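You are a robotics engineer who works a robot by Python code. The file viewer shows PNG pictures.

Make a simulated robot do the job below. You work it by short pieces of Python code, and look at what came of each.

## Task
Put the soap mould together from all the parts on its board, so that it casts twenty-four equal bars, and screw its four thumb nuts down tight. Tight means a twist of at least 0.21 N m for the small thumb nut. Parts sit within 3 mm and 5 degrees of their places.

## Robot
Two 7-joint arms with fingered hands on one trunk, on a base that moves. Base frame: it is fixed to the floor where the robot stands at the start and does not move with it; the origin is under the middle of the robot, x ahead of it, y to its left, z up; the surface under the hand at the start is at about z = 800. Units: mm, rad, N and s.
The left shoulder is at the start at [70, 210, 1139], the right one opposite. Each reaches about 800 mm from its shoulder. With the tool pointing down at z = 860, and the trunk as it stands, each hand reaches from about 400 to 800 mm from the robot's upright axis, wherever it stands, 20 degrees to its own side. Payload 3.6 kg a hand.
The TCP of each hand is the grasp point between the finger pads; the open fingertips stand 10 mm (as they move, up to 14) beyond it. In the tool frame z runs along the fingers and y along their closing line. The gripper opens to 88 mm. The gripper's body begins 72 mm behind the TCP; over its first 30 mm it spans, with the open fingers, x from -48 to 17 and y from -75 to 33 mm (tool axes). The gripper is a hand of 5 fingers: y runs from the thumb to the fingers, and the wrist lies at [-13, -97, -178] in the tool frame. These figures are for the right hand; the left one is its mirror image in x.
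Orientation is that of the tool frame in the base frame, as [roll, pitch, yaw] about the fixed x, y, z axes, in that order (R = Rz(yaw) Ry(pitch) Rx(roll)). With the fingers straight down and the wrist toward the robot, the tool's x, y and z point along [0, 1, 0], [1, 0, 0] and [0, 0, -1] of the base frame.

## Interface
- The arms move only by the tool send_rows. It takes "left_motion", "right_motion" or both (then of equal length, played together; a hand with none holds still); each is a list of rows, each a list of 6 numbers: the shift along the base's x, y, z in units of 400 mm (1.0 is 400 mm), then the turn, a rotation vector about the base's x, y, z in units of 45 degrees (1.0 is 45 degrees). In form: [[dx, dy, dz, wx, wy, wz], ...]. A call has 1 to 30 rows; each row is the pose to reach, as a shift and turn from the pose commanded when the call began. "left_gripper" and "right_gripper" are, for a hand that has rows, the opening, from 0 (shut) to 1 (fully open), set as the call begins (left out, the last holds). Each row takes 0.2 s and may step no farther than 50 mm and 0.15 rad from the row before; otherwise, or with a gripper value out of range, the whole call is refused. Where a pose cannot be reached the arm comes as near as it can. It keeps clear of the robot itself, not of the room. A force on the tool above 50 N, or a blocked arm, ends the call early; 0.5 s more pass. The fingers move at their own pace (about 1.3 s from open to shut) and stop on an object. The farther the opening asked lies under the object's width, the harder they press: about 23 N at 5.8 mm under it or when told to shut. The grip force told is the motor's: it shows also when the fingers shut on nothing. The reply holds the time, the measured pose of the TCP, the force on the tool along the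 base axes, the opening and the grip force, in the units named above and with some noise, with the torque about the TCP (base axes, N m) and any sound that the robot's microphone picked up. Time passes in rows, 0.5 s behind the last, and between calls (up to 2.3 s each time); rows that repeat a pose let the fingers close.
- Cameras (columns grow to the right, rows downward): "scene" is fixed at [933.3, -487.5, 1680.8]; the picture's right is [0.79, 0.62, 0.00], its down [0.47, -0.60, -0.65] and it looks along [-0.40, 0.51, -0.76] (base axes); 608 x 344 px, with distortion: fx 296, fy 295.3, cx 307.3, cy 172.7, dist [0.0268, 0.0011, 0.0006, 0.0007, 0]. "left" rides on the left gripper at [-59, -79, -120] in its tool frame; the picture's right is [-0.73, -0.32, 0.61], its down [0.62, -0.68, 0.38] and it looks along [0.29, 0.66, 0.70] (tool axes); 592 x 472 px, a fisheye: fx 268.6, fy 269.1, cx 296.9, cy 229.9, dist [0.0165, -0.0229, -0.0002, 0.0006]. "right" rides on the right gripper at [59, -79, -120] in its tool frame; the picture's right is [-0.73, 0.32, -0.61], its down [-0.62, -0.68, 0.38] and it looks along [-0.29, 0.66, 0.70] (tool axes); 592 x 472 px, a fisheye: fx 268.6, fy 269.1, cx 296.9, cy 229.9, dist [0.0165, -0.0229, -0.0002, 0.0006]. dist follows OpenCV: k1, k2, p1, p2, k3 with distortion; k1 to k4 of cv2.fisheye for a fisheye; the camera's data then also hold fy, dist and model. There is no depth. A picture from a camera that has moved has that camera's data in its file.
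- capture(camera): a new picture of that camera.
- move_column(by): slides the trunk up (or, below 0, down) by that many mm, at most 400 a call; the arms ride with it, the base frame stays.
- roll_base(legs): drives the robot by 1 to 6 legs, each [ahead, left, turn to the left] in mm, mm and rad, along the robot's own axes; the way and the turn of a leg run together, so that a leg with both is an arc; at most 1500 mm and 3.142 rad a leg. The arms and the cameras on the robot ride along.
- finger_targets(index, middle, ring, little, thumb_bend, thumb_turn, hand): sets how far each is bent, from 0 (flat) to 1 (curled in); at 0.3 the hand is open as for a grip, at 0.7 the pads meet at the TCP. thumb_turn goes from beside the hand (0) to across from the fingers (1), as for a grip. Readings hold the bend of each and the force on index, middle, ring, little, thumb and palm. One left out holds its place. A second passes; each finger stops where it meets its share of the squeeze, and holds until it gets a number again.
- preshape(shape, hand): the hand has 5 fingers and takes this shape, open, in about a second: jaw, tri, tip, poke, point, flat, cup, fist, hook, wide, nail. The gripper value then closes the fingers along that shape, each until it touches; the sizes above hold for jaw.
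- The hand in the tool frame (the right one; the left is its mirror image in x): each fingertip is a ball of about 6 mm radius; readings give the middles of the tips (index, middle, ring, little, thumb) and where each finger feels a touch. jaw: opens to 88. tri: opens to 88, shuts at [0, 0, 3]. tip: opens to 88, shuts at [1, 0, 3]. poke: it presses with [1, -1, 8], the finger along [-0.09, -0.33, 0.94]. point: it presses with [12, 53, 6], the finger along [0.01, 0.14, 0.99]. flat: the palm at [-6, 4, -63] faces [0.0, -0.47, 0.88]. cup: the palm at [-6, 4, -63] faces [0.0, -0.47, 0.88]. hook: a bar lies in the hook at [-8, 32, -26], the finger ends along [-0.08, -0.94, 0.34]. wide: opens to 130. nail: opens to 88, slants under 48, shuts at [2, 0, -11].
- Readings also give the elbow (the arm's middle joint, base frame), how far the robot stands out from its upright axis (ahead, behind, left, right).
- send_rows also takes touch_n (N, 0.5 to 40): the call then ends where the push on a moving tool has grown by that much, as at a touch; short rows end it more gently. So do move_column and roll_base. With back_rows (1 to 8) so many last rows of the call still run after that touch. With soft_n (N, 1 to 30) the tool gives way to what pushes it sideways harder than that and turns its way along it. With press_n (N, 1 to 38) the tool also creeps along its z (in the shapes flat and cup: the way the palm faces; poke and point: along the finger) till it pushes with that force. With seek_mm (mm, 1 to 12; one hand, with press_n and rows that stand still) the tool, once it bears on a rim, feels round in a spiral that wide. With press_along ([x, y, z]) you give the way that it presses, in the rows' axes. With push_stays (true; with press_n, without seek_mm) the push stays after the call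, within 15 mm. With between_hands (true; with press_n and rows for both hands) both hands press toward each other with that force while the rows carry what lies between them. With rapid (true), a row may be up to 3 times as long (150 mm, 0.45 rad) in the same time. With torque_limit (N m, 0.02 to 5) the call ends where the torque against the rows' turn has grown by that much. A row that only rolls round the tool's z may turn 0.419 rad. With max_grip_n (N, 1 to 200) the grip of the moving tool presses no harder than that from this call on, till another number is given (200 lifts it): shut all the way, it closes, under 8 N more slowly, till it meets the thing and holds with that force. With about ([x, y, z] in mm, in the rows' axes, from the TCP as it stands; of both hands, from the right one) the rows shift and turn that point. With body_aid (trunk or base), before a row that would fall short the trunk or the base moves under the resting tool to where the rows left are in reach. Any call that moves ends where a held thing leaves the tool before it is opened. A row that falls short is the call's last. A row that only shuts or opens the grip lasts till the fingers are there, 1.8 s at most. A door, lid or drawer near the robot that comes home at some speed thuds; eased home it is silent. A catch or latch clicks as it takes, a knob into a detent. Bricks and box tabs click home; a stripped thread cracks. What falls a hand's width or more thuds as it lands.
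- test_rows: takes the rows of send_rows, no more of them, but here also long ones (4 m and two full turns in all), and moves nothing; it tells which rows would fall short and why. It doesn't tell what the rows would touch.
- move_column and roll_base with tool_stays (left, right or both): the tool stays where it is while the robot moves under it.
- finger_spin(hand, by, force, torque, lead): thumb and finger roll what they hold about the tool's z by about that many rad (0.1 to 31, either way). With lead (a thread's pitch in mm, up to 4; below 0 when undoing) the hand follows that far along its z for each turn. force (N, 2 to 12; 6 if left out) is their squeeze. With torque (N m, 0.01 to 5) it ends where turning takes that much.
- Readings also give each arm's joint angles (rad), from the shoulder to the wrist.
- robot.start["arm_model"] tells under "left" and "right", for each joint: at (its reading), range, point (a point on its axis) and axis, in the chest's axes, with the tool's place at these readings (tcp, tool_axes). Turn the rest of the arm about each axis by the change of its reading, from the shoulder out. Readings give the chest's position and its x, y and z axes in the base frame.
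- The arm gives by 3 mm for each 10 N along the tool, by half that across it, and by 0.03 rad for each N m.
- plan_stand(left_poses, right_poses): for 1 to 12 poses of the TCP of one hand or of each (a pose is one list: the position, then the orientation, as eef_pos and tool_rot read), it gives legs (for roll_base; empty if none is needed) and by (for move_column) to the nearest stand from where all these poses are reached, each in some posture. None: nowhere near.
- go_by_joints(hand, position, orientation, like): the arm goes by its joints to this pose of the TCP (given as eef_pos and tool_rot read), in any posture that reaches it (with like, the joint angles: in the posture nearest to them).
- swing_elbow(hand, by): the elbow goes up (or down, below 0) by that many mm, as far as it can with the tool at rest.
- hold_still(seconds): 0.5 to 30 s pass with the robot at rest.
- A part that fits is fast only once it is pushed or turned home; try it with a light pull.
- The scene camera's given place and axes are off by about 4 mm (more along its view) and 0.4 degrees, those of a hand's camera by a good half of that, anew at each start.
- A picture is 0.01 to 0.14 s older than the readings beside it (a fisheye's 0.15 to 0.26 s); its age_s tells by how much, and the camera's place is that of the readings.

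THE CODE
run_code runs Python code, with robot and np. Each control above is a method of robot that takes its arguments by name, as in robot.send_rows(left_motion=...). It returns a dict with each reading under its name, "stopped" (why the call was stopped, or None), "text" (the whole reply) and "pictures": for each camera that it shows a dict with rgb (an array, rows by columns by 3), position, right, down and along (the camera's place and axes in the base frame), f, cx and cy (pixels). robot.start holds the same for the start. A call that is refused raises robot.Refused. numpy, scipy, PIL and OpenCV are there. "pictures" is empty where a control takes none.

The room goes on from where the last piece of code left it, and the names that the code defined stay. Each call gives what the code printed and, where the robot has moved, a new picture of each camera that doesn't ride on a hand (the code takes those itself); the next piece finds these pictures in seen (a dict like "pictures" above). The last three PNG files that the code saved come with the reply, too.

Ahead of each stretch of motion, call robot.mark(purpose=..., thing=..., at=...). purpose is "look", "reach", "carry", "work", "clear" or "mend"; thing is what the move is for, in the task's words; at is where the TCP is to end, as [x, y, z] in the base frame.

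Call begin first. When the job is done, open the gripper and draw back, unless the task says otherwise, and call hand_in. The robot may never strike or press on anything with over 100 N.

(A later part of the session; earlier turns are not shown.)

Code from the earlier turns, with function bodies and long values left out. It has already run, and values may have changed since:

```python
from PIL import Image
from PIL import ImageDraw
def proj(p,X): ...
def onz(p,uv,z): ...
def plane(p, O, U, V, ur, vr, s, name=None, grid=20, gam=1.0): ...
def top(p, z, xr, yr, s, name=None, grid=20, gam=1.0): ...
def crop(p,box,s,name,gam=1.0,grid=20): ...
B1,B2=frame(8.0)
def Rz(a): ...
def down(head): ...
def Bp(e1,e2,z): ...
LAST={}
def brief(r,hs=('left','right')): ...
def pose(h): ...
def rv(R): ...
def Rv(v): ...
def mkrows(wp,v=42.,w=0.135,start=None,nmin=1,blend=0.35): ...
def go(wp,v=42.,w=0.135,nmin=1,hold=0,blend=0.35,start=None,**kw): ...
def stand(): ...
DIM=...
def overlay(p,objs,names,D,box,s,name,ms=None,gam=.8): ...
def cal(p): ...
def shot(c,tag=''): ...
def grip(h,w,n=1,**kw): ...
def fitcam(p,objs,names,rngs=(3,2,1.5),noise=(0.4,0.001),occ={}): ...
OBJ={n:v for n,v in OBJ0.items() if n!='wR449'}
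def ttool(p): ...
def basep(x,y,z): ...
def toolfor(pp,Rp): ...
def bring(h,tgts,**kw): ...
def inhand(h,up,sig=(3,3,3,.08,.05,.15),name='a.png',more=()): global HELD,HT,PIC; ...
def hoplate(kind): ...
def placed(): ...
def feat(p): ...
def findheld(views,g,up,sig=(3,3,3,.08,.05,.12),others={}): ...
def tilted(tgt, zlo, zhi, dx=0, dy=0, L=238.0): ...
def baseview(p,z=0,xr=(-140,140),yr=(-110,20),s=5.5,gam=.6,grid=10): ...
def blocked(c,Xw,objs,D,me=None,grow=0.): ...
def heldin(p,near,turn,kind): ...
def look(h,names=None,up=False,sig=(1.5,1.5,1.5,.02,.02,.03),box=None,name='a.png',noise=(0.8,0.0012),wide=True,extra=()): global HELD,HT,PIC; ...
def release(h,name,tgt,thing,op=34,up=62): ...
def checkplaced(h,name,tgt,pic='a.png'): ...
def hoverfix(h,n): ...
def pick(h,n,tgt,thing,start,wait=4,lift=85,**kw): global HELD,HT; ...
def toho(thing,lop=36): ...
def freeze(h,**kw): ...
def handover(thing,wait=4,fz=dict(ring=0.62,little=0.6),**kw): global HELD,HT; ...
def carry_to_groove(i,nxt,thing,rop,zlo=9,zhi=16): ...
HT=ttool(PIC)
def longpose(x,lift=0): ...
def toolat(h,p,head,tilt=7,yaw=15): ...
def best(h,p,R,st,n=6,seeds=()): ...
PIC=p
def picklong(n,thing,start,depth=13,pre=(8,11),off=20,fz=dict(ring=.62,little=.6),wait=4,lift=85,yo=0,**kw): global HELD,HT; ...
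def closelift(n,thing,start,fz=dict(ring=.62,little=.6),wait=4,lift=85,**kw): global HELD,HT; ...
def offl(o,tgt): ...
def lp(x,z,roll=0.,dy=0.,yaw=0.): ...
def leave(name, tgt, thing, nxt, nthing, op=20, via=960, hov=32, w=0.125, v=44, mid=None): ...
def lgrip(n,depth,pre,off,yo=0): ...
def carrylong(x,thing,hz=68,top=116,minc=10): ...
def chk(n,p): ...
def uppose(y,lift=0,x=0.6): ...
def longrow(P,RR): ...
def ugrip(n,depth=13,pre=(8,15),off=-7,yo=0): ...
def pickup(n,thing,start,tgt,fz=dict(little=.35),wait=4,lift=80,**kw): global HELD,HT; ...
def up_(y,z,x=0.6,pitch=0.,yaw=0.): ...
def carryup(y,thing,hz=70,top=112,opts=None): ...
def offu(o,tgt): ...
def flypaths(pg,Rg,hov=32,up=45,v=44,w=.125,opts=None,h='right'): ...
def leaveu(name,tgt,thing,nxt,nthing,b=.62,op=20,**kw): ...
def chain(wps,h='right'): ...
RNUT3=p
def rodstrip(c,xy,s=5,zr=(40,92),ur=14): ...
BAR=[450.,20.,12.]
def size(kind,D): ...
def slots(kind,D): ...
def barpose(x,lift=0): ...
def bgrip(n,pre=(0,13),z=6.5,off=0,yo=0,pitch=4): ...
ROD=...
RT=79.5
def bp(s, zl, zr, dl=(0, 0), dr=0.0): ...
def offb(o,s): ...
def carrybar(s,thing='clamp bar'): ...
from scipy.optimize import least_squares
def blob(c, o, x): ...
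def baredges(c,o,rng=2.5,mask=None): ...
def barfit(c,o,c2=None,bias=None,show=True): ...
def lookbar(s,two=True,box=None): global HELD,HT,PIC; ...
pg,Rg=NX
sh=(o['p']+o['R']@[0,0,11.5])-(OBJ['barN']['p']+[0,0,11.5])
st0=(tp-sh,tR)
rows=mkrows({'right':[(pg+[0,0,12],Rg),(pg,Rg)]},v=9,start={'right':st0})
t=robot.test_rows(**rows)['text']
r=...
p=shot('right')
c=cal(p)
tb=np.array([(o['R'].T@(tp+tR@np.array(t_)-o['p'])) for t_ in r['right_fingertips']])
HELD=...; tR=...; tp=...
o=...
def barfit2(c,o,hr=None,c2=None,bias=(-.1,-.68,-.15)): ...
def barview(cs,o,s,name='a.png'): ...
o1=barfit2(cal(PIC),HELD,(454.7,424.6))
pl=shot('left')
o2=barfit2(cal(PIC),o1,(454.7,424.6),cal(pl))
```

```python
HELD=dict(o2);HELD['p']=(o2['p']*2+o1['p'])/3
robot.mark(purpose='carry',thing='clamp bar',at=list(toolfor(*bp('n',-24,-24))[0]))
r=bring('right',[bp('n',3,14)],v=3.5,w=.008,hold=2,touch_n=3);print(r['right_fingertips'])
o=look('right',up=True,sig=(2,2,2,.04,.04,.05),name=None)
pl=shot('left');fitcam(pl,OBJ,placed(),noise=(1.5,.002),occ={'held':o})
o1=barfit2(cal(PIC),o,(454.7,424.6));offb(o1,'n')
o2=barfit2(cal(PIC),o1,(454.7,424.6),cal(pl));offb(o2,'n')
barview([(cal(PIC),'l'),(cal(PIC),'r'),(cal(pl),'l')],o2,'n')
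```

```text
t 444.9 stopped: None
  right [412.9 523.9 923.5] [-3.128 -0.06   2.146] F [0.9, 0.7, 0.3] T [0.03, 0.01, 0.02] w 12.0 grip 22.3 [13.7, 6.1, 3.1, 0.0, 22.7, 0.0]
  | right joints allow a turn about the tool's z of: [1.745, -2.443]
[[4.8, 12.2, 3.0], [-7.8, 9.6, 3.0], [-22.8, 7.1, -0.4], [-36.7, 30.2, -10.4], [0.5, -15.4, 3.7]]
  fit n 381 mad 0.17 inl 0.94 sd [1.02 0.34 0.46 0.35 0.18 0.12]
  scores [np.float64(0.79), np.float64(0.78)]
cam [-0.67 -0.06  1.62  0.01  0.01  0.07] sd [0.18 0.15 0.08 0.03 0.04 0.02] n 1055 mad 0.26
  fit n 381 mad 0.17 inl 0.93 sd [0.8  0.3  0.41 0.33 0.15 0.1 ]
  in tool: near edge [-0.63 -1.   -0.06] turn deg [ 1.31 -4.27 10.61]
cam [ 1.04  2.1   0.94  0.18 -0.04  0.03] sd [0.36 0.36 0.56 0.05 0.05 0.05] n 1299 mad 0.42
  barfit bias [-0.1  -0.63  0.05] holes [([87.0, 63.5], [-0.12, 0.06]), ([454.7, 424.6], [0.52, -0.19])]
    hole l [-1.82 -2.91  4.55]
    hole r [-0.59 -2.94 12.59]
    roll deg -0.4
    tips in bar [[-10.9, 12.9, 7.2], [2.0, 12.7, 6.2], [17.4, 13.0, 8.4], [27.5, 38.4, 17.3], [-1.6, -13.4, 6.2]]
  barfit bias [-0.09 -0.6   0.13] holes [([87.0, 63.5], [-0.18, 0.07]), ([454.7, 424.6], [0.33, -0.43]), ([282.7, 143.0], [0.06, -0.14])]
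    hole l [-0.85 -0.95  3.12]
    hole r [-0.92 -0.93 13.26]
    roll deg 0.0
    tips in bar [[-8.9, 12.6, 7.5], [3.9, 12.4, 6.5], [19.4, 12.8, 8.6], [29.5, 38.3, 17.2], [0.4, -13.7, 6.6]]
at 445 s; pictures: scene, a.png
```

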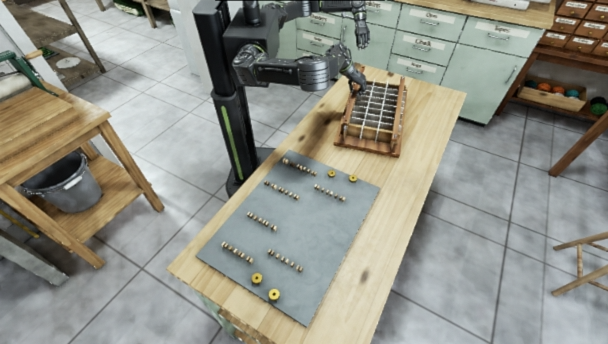

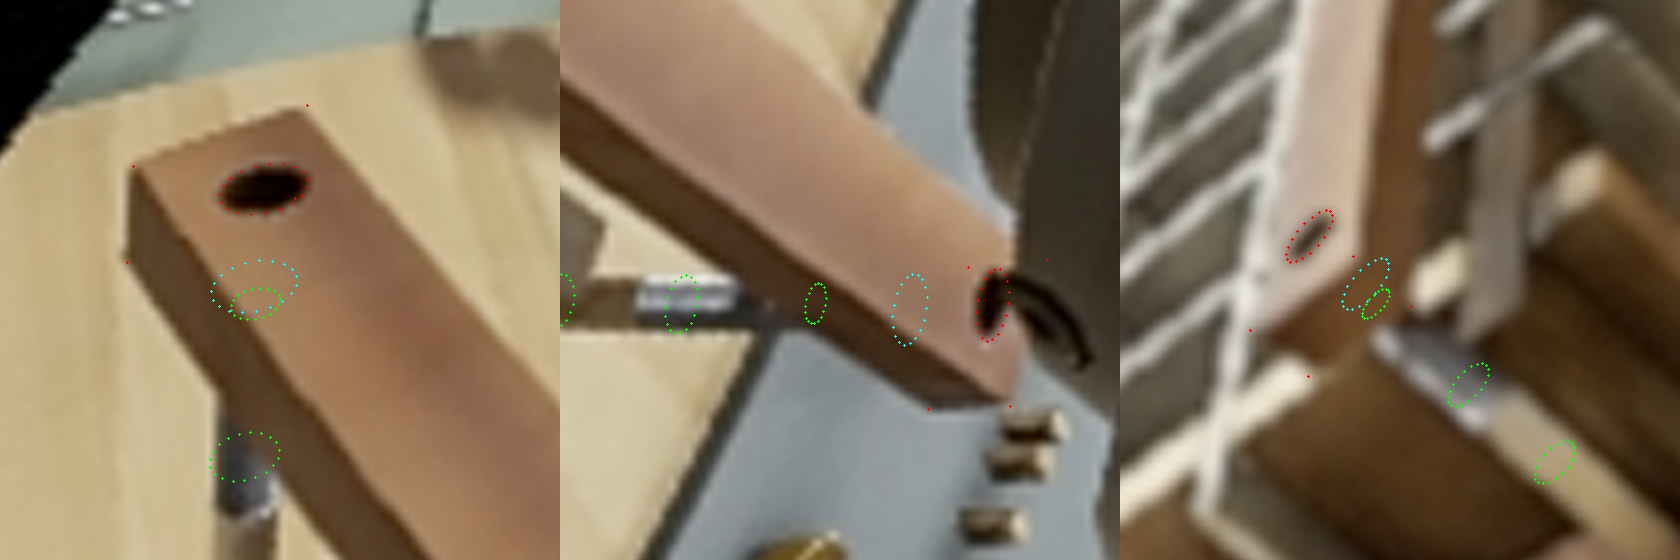

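```python
HELD=dict(o2);HELD['p']=(o2['p']*3+o1['p'])/4
r=bring('right',[bp('n',2,13,dl=(.1,.1)),bp('n',-7,4,dl=(.1,.1))],v=2,w=.008,hold=2,touch_n=3,blend=.1)
o=look('right',up=True,sig=(2,2,2,.04,.04,.05),name=None)
pl=shot('left');fitcam(pl,OBJ,placed(),noise=(1.5,.002),occ={'held':o})
o2=barfit2(cal(PIC),o,(454.7,424.6),cal(pl));offb(o2,'n')
barview([(cal(PIC),'l'),(cal(PIC),'r'),(cal(pl),'l')],o2,'n')
```

```text
t 446.9 stopped: None
  right [414.2 525.6 913.1] [-3.128 -0.06   2.146] F [-0.1, 0.3, 0.3] T [-0.01, -0.01, 0.04] w 12.0 grip 22.2 [13.7, 6.1, 3.0, 0.0, 22.7, 0.1]
  | right joints allow a turn about the tool's z of: [1.745, -2.443]
  fit n 380 mad 0.14 inl 0.96 sd [1.   0.3  0.42 0.34 0.17 0.11]
  scores [np.float64(0.84), np.float64(0.82)]
cam [-1.34  0.4   0.03 -0.1   0.01  0.02] sd [0.18 0.15 0.08 0.03 0.04 0.02] n 1023 mad 0.26
  fit n 380 mad 0.14 inl 0.96 sd [0.79 0.25 0.34 0.31 0.14 0.09]
  in tool: near edge [ 0.5  -1.19 -0.61] turn deg [ 1.35 -4.59 10.79]
cam [ 0.47  1.81  0.88  0.16 -0.    0.06] sd [0.37 0.36 0.56 0.05 0.05 0.05] n 1349 mad 0.41
  barfit bias [-0.04 -0.54  0.22] holes [([86.9, 63.6], [-0.28, 0.08]), ([454.7, 424.6], [0.42, -0.55]), ([287.5, 149.3], [0.32, -0.19])]
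    hole l [ 0.55 -0.11 -6.45]
    hole r [ 0.96 -0.09  3.64]
    roll deg -0.2
    tips in bar [[-8.9, 12.7, 7.5], [4.0, 12.4, 6.5], [19.4, 12.8, 8.6], [29.5, 38.3, 17.4], [0.4, -13.7, 6.5]]
at 447 s; pictures: scene, a.png
```

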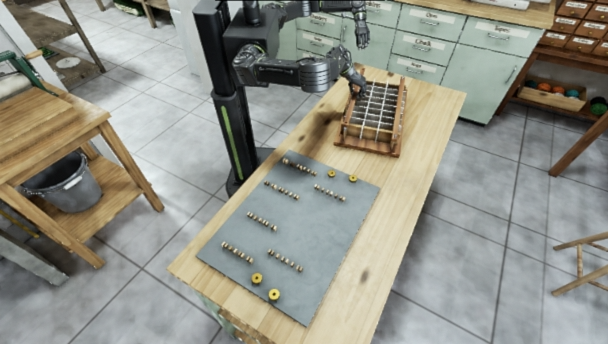

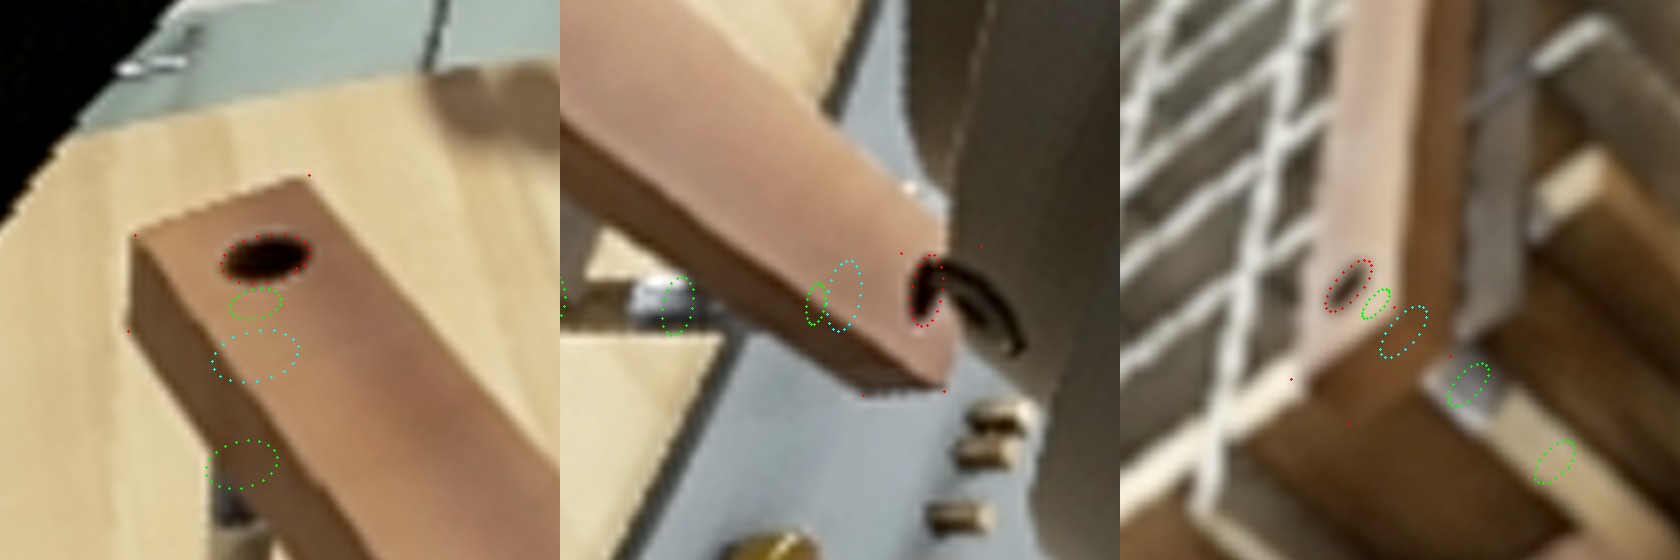

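```python
HELD=o2
r=bring('right',[bp('n',-9,-6,dl=(.3,0),dr=.3),bp('n',-16,-16,dl=(.2,0),dr=.2),bp('n',-25.0,-25.0,dl=(.2,0),dr=.2)],v=2.2,w=.007,hold=2,touch_n=4,blend=.2)
o=look('right',up=True,sig=(2,2,2,.04,.04,.05),box=(30,10,490,470));offb(o,'n')
pl=shot('left');fitcam(pl,OBJ,placed(),noise=(1.5,.002),occ={'held':o});crop(cal(pl),(230,20,400,220),6,'b.png',.8)
```

```text
t 450.4 stopped: stopped in row 15 (right hand): the force on the tool changed by as much as was asked; the commanded pose now lies on the row's line, as far along as the tool got
  right [412.7 525.9 891.5] [-3.135 -0.081  2.146] F [-0.6, 0.2, 0.4] T [0.0, 0.01, 0.02] w 12.0 grip 22.9 [14.1, 6.0, 2.9, 0.0, 23.0, 0.0]
  | right joints allow a turn about the tool's z of: [1.92, -0.873]
  | stopped in row 15 (right hand): the force on the tool changed by as much as was asked; the commanded pose now lies on the row's line, as far along as the tool got
  fit n 379 mad 0.15 inl 0.92 sd [1.01 0.24 0.34 0.34 0.16 0.1 ]
  scores [np.float64(0.78), np.float64(0.79)]
cam [-1.03  0.05  0.77 -0.07  0.04  0.04] sd [0.17 0.14 0.08 0.03 0.04 0.02] n 946 mad 0.28
  fit n 379 mad 0.15 inl 0.92 sd [0.8  0.23 0.31 0.32 0.13 0.09]
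  in tool: near edge [-0.56 -1.71 -1.15] turn deg [ 1.17 -4.53 10.69]
    hole l [ -0.51   1.23 -23.3 ]
    hole r [ -0.24   1.13 -22.83]
    roll deg -1.9
    tips in bar [[-8.4, 11.1, 8.3], [4.7, 12.5, 7.1], [20.1, 12.8, 9.3], [30.3, 38.0, 18.8], [1.1, -13.6, 6.4]]
cam [ 0.33  1.99  0.38  0.16  0.05 -0.03] sd [0.4  0.36 0.55 0.05 0.05 0.05] n 1361 mad 0.43
at 450 s; pictures: scene, a.png, b.png
```

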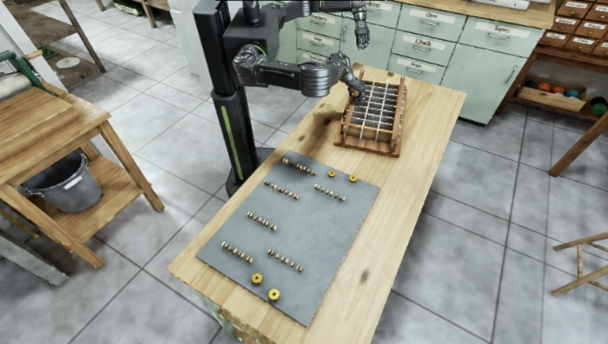

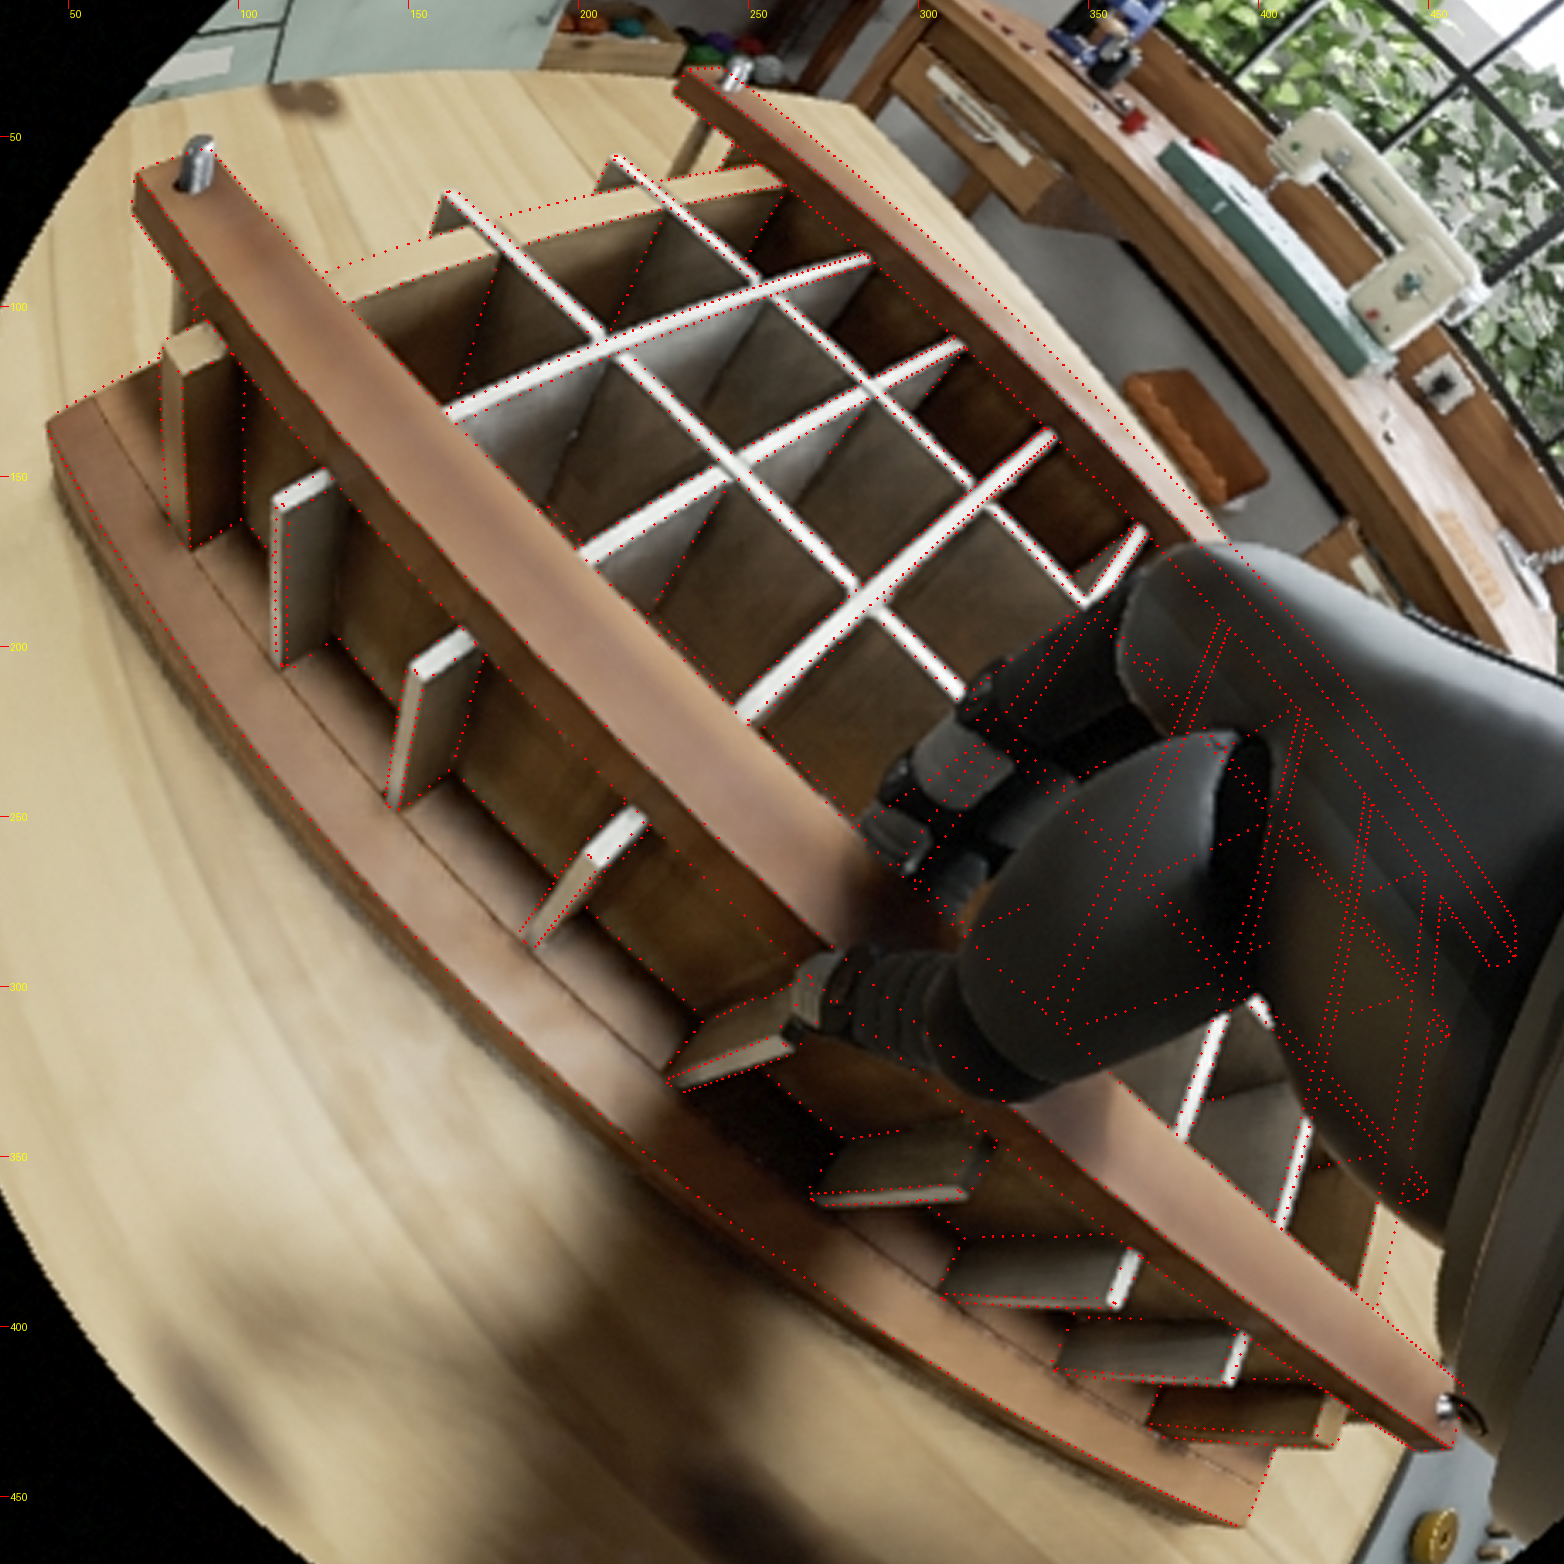

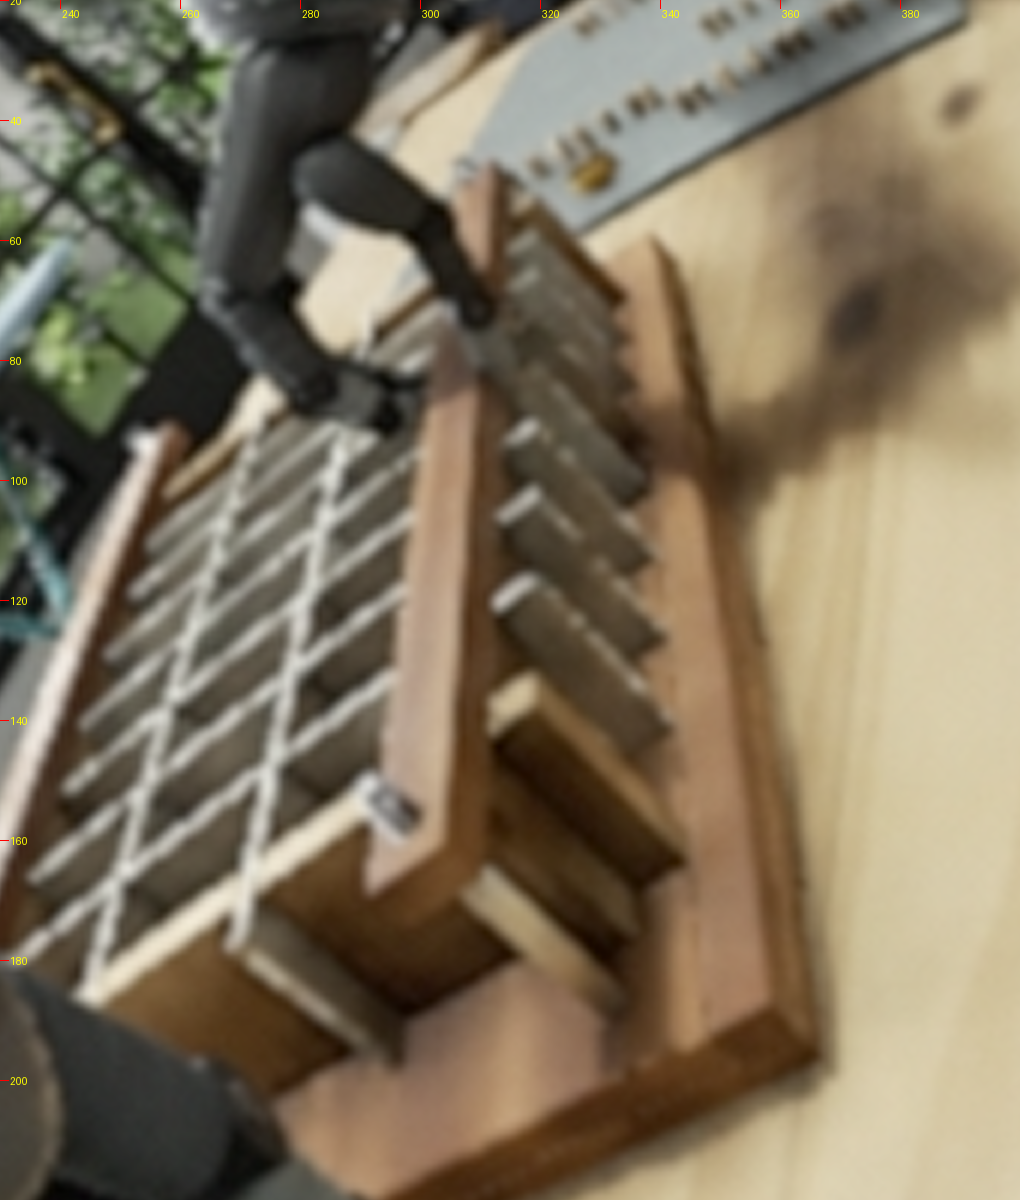

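```python
c=cal(RNUT3)
for z in (0,100,400): print(z,[(round(onz(c,uv,z)@B1),round(onz(c,uv,z)@B2)) for uv in [(205,449),(230,466),(44,322)]])
NUT={'A':Bp(652.0,91.6,808),'B':Bp(572.0,73.0,808),'C':Bp(636,-406,808),'D':Bp(566.5,-394.3,808)};print(NUT)
RP={k:basep(*ROD[k],RT) for k in ROD};print(RP)
def bh(h,P,st,hs):
    out=[(best(h,P,down(hd),st,2),hd) for hd in hs];b,hd=min(out,key=lambda x:x[0][0]-10*x[0][1]);return 'h%d e%.0f m%.2f q4 %.2f'%(hd,b[0],b[1],b[2][3])
for st in [(3,215,16,1093),(-5,205,16,1070),(10,205,14,1070),(10,220,18,1070)]:
    print(st,'e1 %.0f'%(st[0]*B1[0]+st[1]*B1[1]))
    print('   R',[(k,bh('right',P,st,hs)) for k,P,hs in [('C',NUT['C']+[0,0,10],(-50,-40,-30)),('D',NUT['D']+[0,0,10],(-40,-20)),('fr',RP['fr']+[0,0,30],(20,30)),('nr',RP['nr']+[0,0,30],(10,30))]])
    print('   L',[(k,bh('left',P,st,hs)) for k,P,hs in [('A',NUT['A']+[0,0,10],(-25,-15,-5)),('B',NUT['B']+[0,0,10],(-25,-10)),('fl',RP['fl']+[0,0,30],(25,40)),('nl',RP['nl']+[0,0,30],(10,30))]])
```

```text
0 [(363, -450), (363, -576), (247, 239)]
100 [(355, -403), (354, -516), (250, 216)]
400 [(329, -261), (329, -336), (260, 148)]
{'A': array([632.91, 181.45, 808.  ]), 'B': array([556.27, 151.9 , 808.  ]), 'C': array([ 686.31, -313.53,  808.  ]), 'D': array([ 615.86, -311.62,  808.  ])}
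{'nr': array([492.28, 327.37, 903.01]), 'nl': array([332.16, 719.87, 903.03]), 'fr': array([673.17, 401.  , 903.02]), 'fl': array([512.92, 793.55, 903.04])}
(3, 215, 16, 1093) e1 33
   R [('C', 'h-30 e0 m0.70 q4 0.84'), ('D', 'h-20 e0 m0.75 q4 1.26'), ('fr', 'h20 e0 m0.45 q4 0.90'), ('nr', 'h30 e0 m0.34 q4 1.99')]
   L [('A', 'h-25 e0 m0.09 q4 0.65'), ('B', 'h-25 e0 m0.26 q4 1.19'), ('fl', 'h25 e0 m0.45 q4 1.20'), ('nl', 'h10 e0 m0.39 q4 2.05')]
(-5, 205, 16, 1070) e1 24
   R [('C', 'h-30 e0 m0.63 q4 0.86'), ('D', 'h-20 e0 m0.67 q4 1.28'), ('fr', 'h30 e0 m0.40 q4 0.76'), ('nr', 'h30 e0 m0.34 q4 1.93')]
   L [('A', 'h-25 e0 m0.10 q4 0.64'), ('B', 'h-25 e0 m0.27 q4 1.20'), ('fl', 'h25 e0 m0.42 q4 1.10'), ('nl', 'h30 e0 m0.44 q4 2.08')]
(10, 205, 14, 1070) e1 38
   R [('C', 'h-30 e0 m0.62 q4 0.95'), ('D', 'h-20 e0 m0.66 q4 1.34'), ('fr', 'h30 e0 m0.39 q4 0.81'), ('nr', 'h30 e0 m0.35 q4 1.95')]
   L [('A', 'h-25 e0 m0.25 q4 0.89'), ('B', 'h-25 e0 m0.35 q4 1.33'), ('fl', 'h25 e0 m0.40 q4 1.23'), ('nl', 'h10 e0 m0.32 q4 2.05')]
(10, 220, 18, 1070) e1 41
   R [('C', 'h-30 e0 m0.65 q4 0.93'), ('D', 'h-20 e0 m0.74 q4 1.31'), ('fr', 'h30 e0 m0.39 q4 1.04'), ('nr', 'h30 e0 m0.33 q4 2.05')]
   L [('A', 'h-25 e0 m0.05 q4 0.67'), ('B', 'h-25 e0 m0.20 q4 1.20'), ('fl', 'h25 e0 m0.41 q4 1.21'), ('nl', 'h10 e0 m0.40 q4 2.06')]
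at 450 s; pictures: none, as the robot has not moved
```

```python
OBJ['LbarN']=dict(kind='bar',p=basep(-97.0,0,55.3),R=OBJ['base']['R']@Rz(-90),sig=np.array([1,1,1,.01,.003,.003]))
x0,y0,h0=LAST['robot x, y, heading'];h0=np.degrees(h0);S1=np.array([10,203,0.]);H1=14.;print(x0,y0,h0)
def predrive(P,hd): return np.array([x0,y0,0])+Rz(h0-H1)@(P-S1),down(hd+h0-H1)
tR_=predrive(NUT['C']+[0,0,125],-30);tL_=predrive(NUT['A']+[0,0,145],-25);print(tR_[0],tL_[0])
p,R=pose('right');q,Q=pose('left')
rows=mkrows({'right':[(p+[0,0,55],R),(p+(tR_[0]-p)*.35+[0,0,55],Rv(rv(tR_[1]@R.T)*.3)@R),tR_],'left':[(q+(tL_[0]-q)*.3+[0,0,20],Rv(rv(tL_[1]@Q.T)*.4)@Q),tL_]},v=40,w=.12,blend=.25)
rows['right_motion']=[[0,0,d/400,0,0,0] for d in (1,2,9)]+rows['right_motion']+[rows['right_motion'][-1]]*3
rows['left_motion']=[[0]*6]*6+rows['left_motion']
t=robot.test_rows(**rows)['text'];print(len(rows['right_motion']),t.split('\n')[0][:250])
dist=[int(np.linalg.norm(p+np.array(a[:3])*400-q-np.array(b[:3])*400)) for a,b in zip(rows['right_motion'],rows['left_motion'])];print(dist)
if 'every row is in reach' in t and min(dist)>300:
    robot.mark(purpose='clear',thing='clamp bar',at=list(p+[0,0,50]))
    r=robot.send_rows(right_motion=rows['right_motion'][:3],right_gripper=32/88);brief(r,['right'])
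    robot.mark(purpose='reach',thing='thumb nuts',at=list(NUT['C']+[0,0,11]))
    r=robot.send_rows(right_motion=[list(np.array(x)-np.array(rows['right_motion'][2])) for x in rows['right_motion'][3:]],left_motion=rows['left_motion'][3:]);brief(r)
    print(r['left_joint angles'],r['right_joint angles'],r['left_elbow'],r['right_elbow'])
    LALL=shot('left');fitcam(LALL,OBJ,placed(),noise=(1.5,.002));overlay(cal(LALL),OBJ,placed(),DIM,(100,60,592,472),2.8,'a.png')
```

```text
-35.7 319.2 32.94507322002233
[771.68  50.22 933.  ] [560.46 501.05 953.  ]
24 every row is in reach
[395, 394, 394, 394, 397, 435, 465, 474, 484, 493, 503, 512, 521, 531, 540, 549, 558, 568, 577, 577, 557, 528, 505, 498]
t 451.6 stopped: None
  right [412.2 525.9 900.4] [-3.135 -0.081  2.146] F [0.1, 0.3, 0.2] T [-0.05, 0.02, 0.01] w 32.0 grip 0.0 [0.1, 0.1, 0.0, 0.1, 0.0, 0.0]
  | right joints allow a turn about the tool's z of: [1.745, -0.873]
t 457.1 stopped: None
  left [563.4 499.2 953. ] [-3.141  0.001  1.463] F [0.4, -0.3, 0.6] T [0.02, -0.01, -0.05] w 34.9 grip 0.0 [0.1, 0.1, 0.0, 0.0, 0.0, 0.0]
  right [771.9  50.1 932.7] [-3.14  -0.003  1.379] F [0.5, 0.6, 0.3] T [-0.01, 0.01, 0.01] w 31.8 grip 0.1 [0.1, 0.0, 0.0, 0.1, 0.1, 0.0]
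  | left joints allow a turn about the tool's z of: [0.698, -0.873]
  | right joints allow a turn about the tool's z of: [1.047, -0.873]
[1.545, -0.124, -1.398, 0.979, 1.176, -1.112, 0.463] [1.864, 1.297, -1.946, 1.04, 1.337, -0.97, 0.607] [196.7, 642.1, 1095.0] [385.8, -3.8, 1121.9]
cam [ 0.91 -1.2   1.51 -0.05  0.06  0.11] sd [0.18 0.16 0.11 0.04 0.05 0.02] n 1231 mad 0.21
at 457 s; pictures: scene, a.png
```

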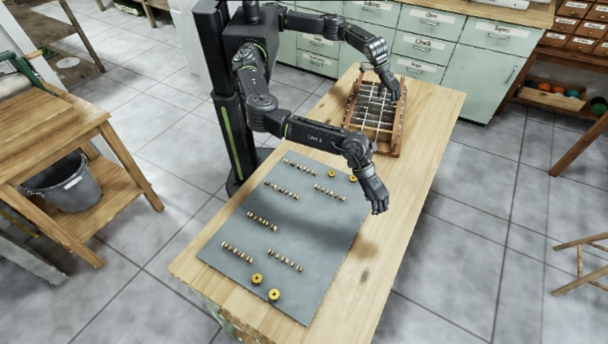

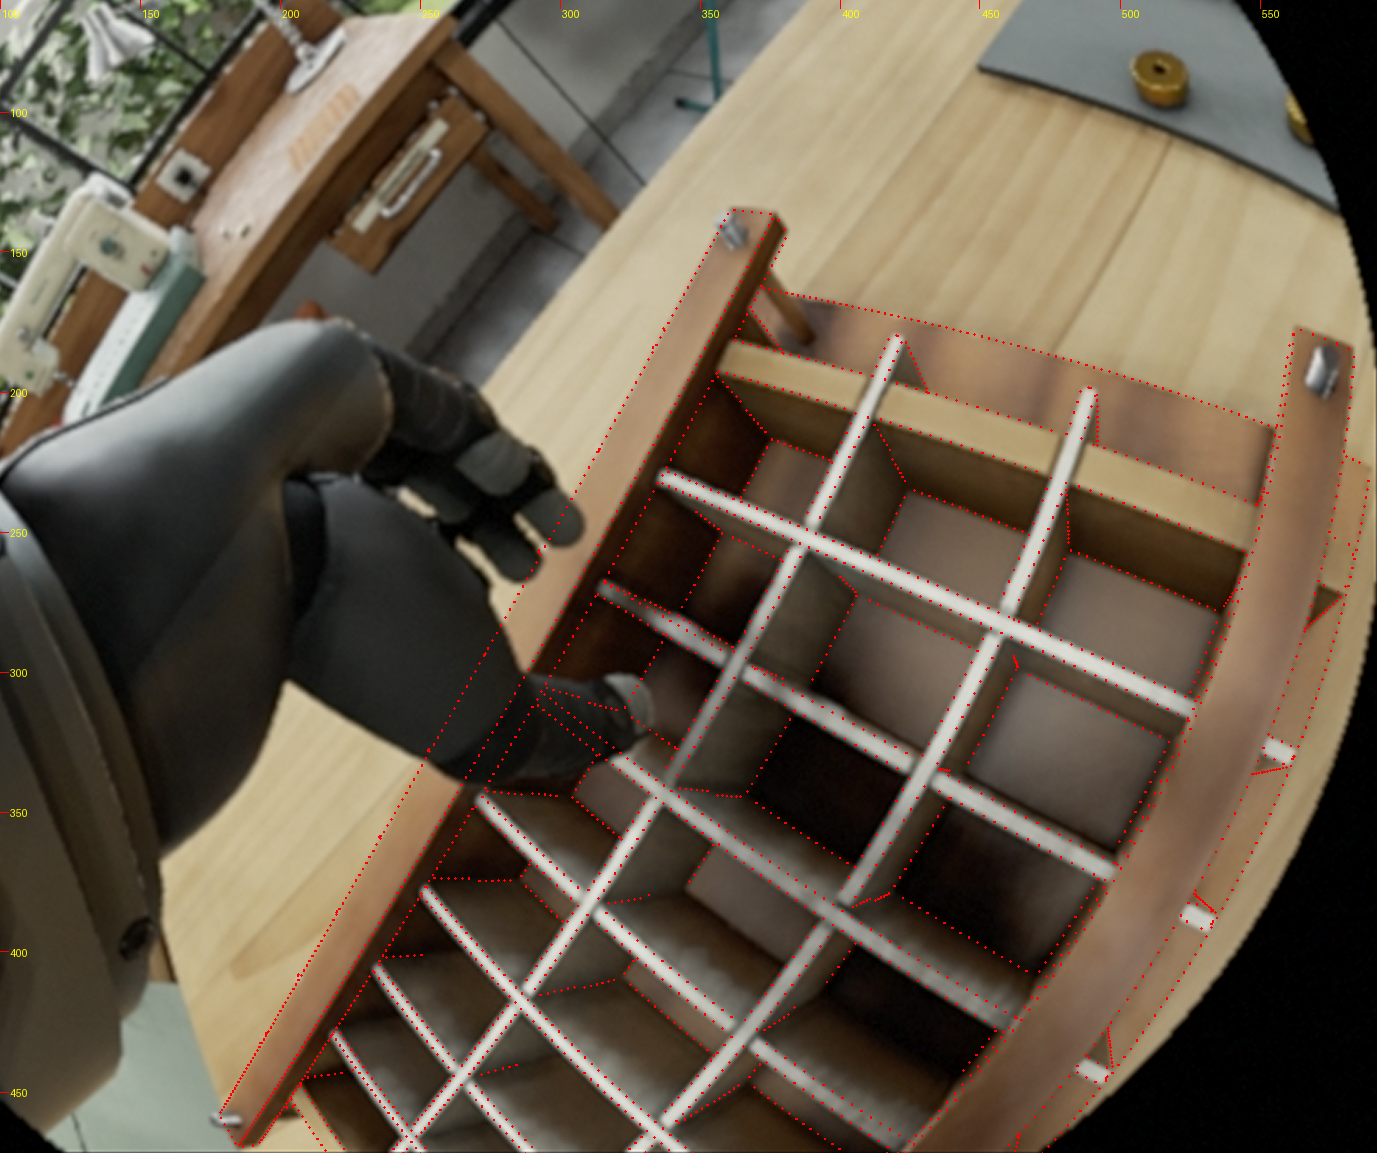

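```python
dth=np.radians(H1-h0);v=Rz(-(h0+H1)/2)@(S1-[x0,y0,0])/np.sinc(dth/2/np.pi);print(v,dth)
r=robot.roll_base(legs=[[float(v[0]),float(v[1]),float(dth)]]);brief(r);print(r['robot x, y, heading'],stand())
for h in ('right','left'):
    r=robot.preshape(shape='tip',hand=h);brief(r,[h]);print(r[h+'_fingertips'],r[h+'_bend'])
pr=shot('right');pl=shot('left')
A=crop(cal(pr),(0,0,592,472),1.6,None,.8,50);B=crop(cal(pl),(0,0,592,472),1.6,None,.8,50);I=Image.new('RGB',(A.width*2,A.height));I.paste(B,(0,0));I.paste(A,(A.width,0));I.save('a.png')
```

```text
[  -4.39 -125.36    0.  ] -0.33065390472079376
t 459.0 stopped: None
  left [634.6 174.8 951.6] [-3.14   0.     1.136] F [0.2, -0.8, -0.1] T [0.03, -0.04, 0.02] w 34.9 grip 0.1 [0.0, 0.0, 0.0, 0.0, 0.0, 0.1]
  right [ 687.  -318.2  931.1] [-3.14  -0.003  1.048] F [-0.2, -0.5, 0.9] T [-0.02, -0.02, 0.01] w 31.8 grip 0.1 [0.1, 0.0, 0.0, 0.0, 0.0, 0.0]
[13.3, 197.5, 0.243] (14.4, 197.7, np.float64(13.869480409725362), 1099.6)
t 459.9 stopped: None
  right [ 687.4 -316.9  933. ] [-3.14  -0.002  1.048] F [0.0, 0.5, -0.1] T [0.03, -0.01, 0.02] w 76.8 grip 0.1 [0.0, 0.0, 0.0, 0.0, 0.0, 0.0]
[[-0.3, 48.7, 1.2], [-7.4, -3.2, -35.7], [-20.2, -5.7, -44.3], [-30.8, -7.4, -47.7], [0.2, -48.8, 1.7]] [0.31, 0.91, 0.93, 0.93, 0.34, 0.98]
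t 460.9 stopped: None
  left [635.  176.3 952.7] [-3.14   0.002  1.136] F [-0.1, -0.1, 0.3] T [0.0, 0.04, -0.02] w 76.2 grip 0.1 [0.0, 0.0, 0.0, 0.1, 0.0, 0.0]
[[0.0, 50.1, 1.5], [8.0, -2.5, -37.0], [21.9, -5.2, -42.8], [31.1, -7.8, -47.8], [-0.3, -50.1, 1.4]] [0.31, 0.91, 0.92, 0.93, 0.35, 0.98]
at 461 s; pictures: scene, a.png
```

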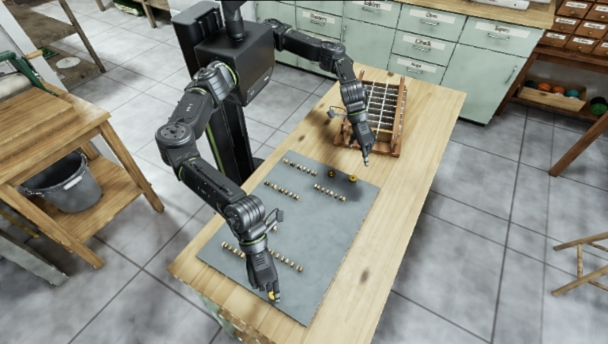

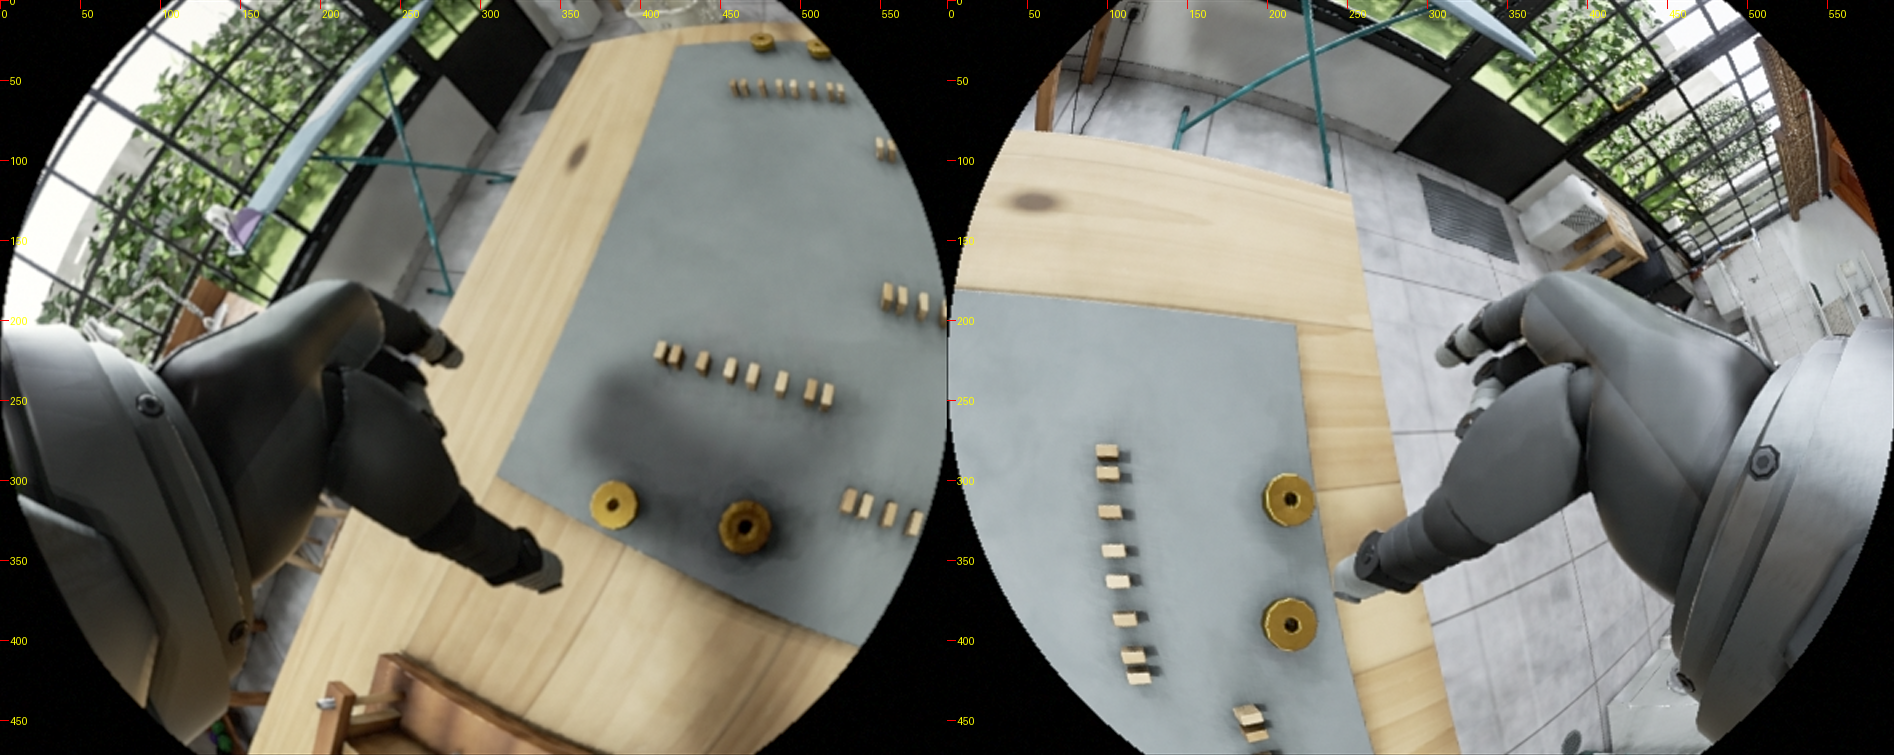

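```python
import inspect
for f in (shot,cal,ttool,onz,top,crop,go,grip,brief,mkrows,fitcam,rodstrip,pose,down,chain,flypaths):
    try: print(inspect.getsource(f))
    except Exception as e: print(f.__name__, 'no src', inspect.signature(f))
pr=shot('right'); pl=shot('left')
from PIL import Image
Image.fromarray(np.hstack([pl['rgb'],pr['rgb']])).save('both.png')
print(pose('right'),pose('left'))
```

```text
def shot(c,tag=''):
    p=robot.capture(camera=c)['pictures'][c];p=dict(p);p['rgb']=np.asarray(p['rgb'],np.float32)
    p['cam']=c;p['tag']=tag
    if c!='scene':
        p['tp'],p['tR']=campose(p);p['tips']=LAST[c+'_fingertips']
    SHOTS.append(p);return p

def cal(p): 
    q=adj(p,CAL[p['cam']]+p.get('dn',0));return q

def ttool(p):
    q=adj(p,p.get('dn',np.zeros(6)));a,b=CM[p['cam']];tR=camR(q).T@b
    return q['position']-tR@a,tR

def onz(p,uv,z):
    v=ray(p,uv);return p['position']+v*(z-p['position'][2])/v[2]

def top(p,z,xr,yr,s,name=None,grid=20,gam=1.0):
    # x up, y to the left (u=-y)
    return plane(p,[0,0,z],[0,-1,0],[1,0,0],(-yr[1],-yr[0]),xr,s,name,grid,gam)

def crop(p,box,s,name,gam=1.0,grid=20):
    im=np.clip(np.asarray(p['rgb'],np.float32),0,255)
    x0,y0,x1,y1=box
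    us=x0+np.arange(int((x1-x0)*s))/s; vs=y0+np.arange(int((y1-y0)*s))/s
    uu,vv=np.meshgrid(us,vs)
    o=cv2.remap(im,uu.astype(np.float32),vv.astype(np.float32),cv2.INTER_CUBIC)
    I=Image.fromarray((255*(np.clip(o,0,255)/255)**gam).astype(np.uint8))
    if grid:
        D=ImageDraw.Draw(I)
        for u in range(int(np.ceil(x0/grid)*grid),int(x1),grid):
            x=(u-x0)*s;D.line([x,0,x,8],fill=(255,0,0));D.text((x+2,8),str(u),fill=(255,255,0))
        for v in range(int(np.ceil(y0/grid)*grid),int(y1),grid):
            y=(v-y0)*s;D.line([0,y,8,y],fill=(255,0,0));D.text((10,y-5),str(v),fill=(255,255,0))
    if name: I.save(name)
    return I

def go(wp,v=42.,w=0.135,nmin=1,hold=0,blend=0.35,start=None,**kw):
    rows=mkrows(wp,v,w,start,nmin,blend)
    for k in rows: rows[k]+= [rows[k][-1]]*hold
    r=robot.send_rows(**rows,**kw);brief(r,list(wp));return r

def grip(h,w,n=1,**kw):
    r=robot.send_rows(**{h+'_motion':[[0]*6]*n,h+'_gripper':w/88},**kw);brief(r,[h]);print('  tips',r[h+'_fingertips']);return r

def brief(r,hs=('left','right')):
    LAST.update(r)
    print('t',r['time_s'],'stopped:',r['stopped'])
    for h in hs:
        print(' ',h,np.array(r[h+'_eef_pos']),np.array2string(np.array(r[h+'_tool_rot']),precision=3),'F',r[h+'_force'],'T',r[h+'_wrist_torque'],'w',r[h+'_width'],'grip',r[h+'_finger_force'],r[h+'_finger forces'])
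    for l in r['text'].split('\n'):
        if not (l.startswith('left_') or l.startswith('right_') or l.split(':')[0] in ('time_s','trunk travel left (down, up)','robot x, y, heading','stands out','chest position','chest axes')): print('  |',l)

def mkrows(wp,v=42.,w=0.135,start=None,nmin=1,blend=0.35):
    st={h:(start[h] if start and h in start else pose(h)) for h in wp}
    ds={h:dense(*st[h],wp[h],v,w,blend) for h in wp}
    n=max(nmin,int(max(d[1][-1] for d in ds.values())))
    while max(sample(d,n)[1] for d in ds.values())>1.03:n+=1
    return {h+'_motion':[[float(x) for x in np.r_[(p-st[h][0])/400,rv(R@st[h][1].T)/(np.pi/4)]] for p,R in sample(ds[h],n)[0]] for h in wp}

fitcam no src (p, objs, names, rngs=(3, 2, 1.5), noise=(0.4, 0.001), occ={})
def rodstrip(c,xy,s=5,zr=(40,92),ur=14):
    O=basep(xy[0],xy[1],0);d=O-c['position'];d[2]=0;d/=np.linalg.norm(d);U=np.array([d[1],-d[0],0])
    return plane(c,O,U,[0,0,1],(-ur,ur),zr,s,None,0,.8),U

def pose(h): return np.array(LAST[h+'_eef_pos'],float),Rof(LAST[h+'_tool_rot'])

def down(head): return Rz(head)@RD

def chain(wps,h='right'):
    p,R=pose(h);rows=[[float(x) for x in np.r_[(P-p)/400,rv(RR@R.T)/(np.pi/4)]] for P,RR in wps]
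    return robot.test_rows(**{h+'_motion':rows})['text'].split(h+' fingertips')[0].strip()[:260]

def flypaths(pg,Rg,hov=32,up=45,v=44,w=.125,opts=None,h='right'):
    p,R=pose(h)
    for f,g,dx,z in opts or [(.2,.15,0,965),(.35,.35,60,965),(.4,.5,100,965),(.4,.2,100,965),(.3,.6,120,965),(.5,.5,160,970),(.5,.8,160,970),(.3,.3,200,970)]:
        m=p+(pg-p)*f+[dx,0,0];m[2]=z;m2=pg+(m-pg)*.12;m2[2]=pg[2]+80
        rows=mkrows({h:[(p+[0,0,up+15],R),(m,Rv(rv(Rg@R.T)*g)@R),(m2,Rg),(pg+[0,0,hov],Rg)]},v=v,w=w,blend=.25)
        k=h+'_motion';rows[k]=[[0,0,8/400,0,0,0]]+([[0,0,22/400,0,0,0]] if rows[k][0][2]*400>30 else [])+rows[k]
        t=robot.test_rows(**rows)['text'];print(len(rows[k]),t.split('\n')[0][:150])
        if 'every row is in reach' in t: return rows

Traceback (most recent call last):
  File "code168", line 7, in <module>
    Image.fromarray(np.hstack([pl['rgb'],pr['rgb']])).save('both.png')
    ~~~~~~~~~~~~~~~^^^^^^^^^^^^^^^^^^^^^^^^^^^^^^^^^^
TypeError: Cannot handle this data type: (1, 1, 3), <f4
at 463 s; pictures: none, as the robot has not moved
```

```python
Image.fromarray(np.clip(np.hstack([pl['rgb'],pr['rgb']]),0,255).astype(np.uint8)).save('both.png')
print(pose('right'),pose('left'))
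a=top(cal(pr),821.5,(656,716),(-343,-283),10,None,10,.8)
b=top(cal(pl),821.5,(603,663),(151,211),10,None,10,.8)
print(type(a))
Image.fromarray(np.hstack([np.array(b),np.array(a)])).save('tops.png')
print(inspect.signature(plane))
print(LAST['right_fingertips'],LAST['left_fingertips'])
```

```text
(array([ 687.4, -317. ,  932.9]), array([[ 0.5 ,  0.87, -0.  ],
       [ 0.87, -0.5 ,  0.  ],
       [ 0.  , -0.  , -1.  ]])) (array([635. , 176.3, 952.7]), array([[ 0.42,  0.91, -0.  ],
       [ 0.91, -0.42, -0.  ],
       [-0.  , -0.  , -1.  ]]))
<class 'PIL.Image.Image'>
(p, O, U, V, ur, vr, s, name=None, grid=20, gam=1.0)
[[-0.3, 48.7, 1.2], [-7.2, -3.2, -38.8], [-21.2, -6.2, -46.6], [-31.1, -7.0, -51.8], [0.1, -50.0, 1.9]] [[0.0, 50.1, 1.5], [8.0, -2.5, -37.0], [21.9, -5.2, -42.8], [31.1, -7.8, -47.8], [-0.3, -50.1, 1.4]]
at 463 s; pictures: both.png, tops.png
```

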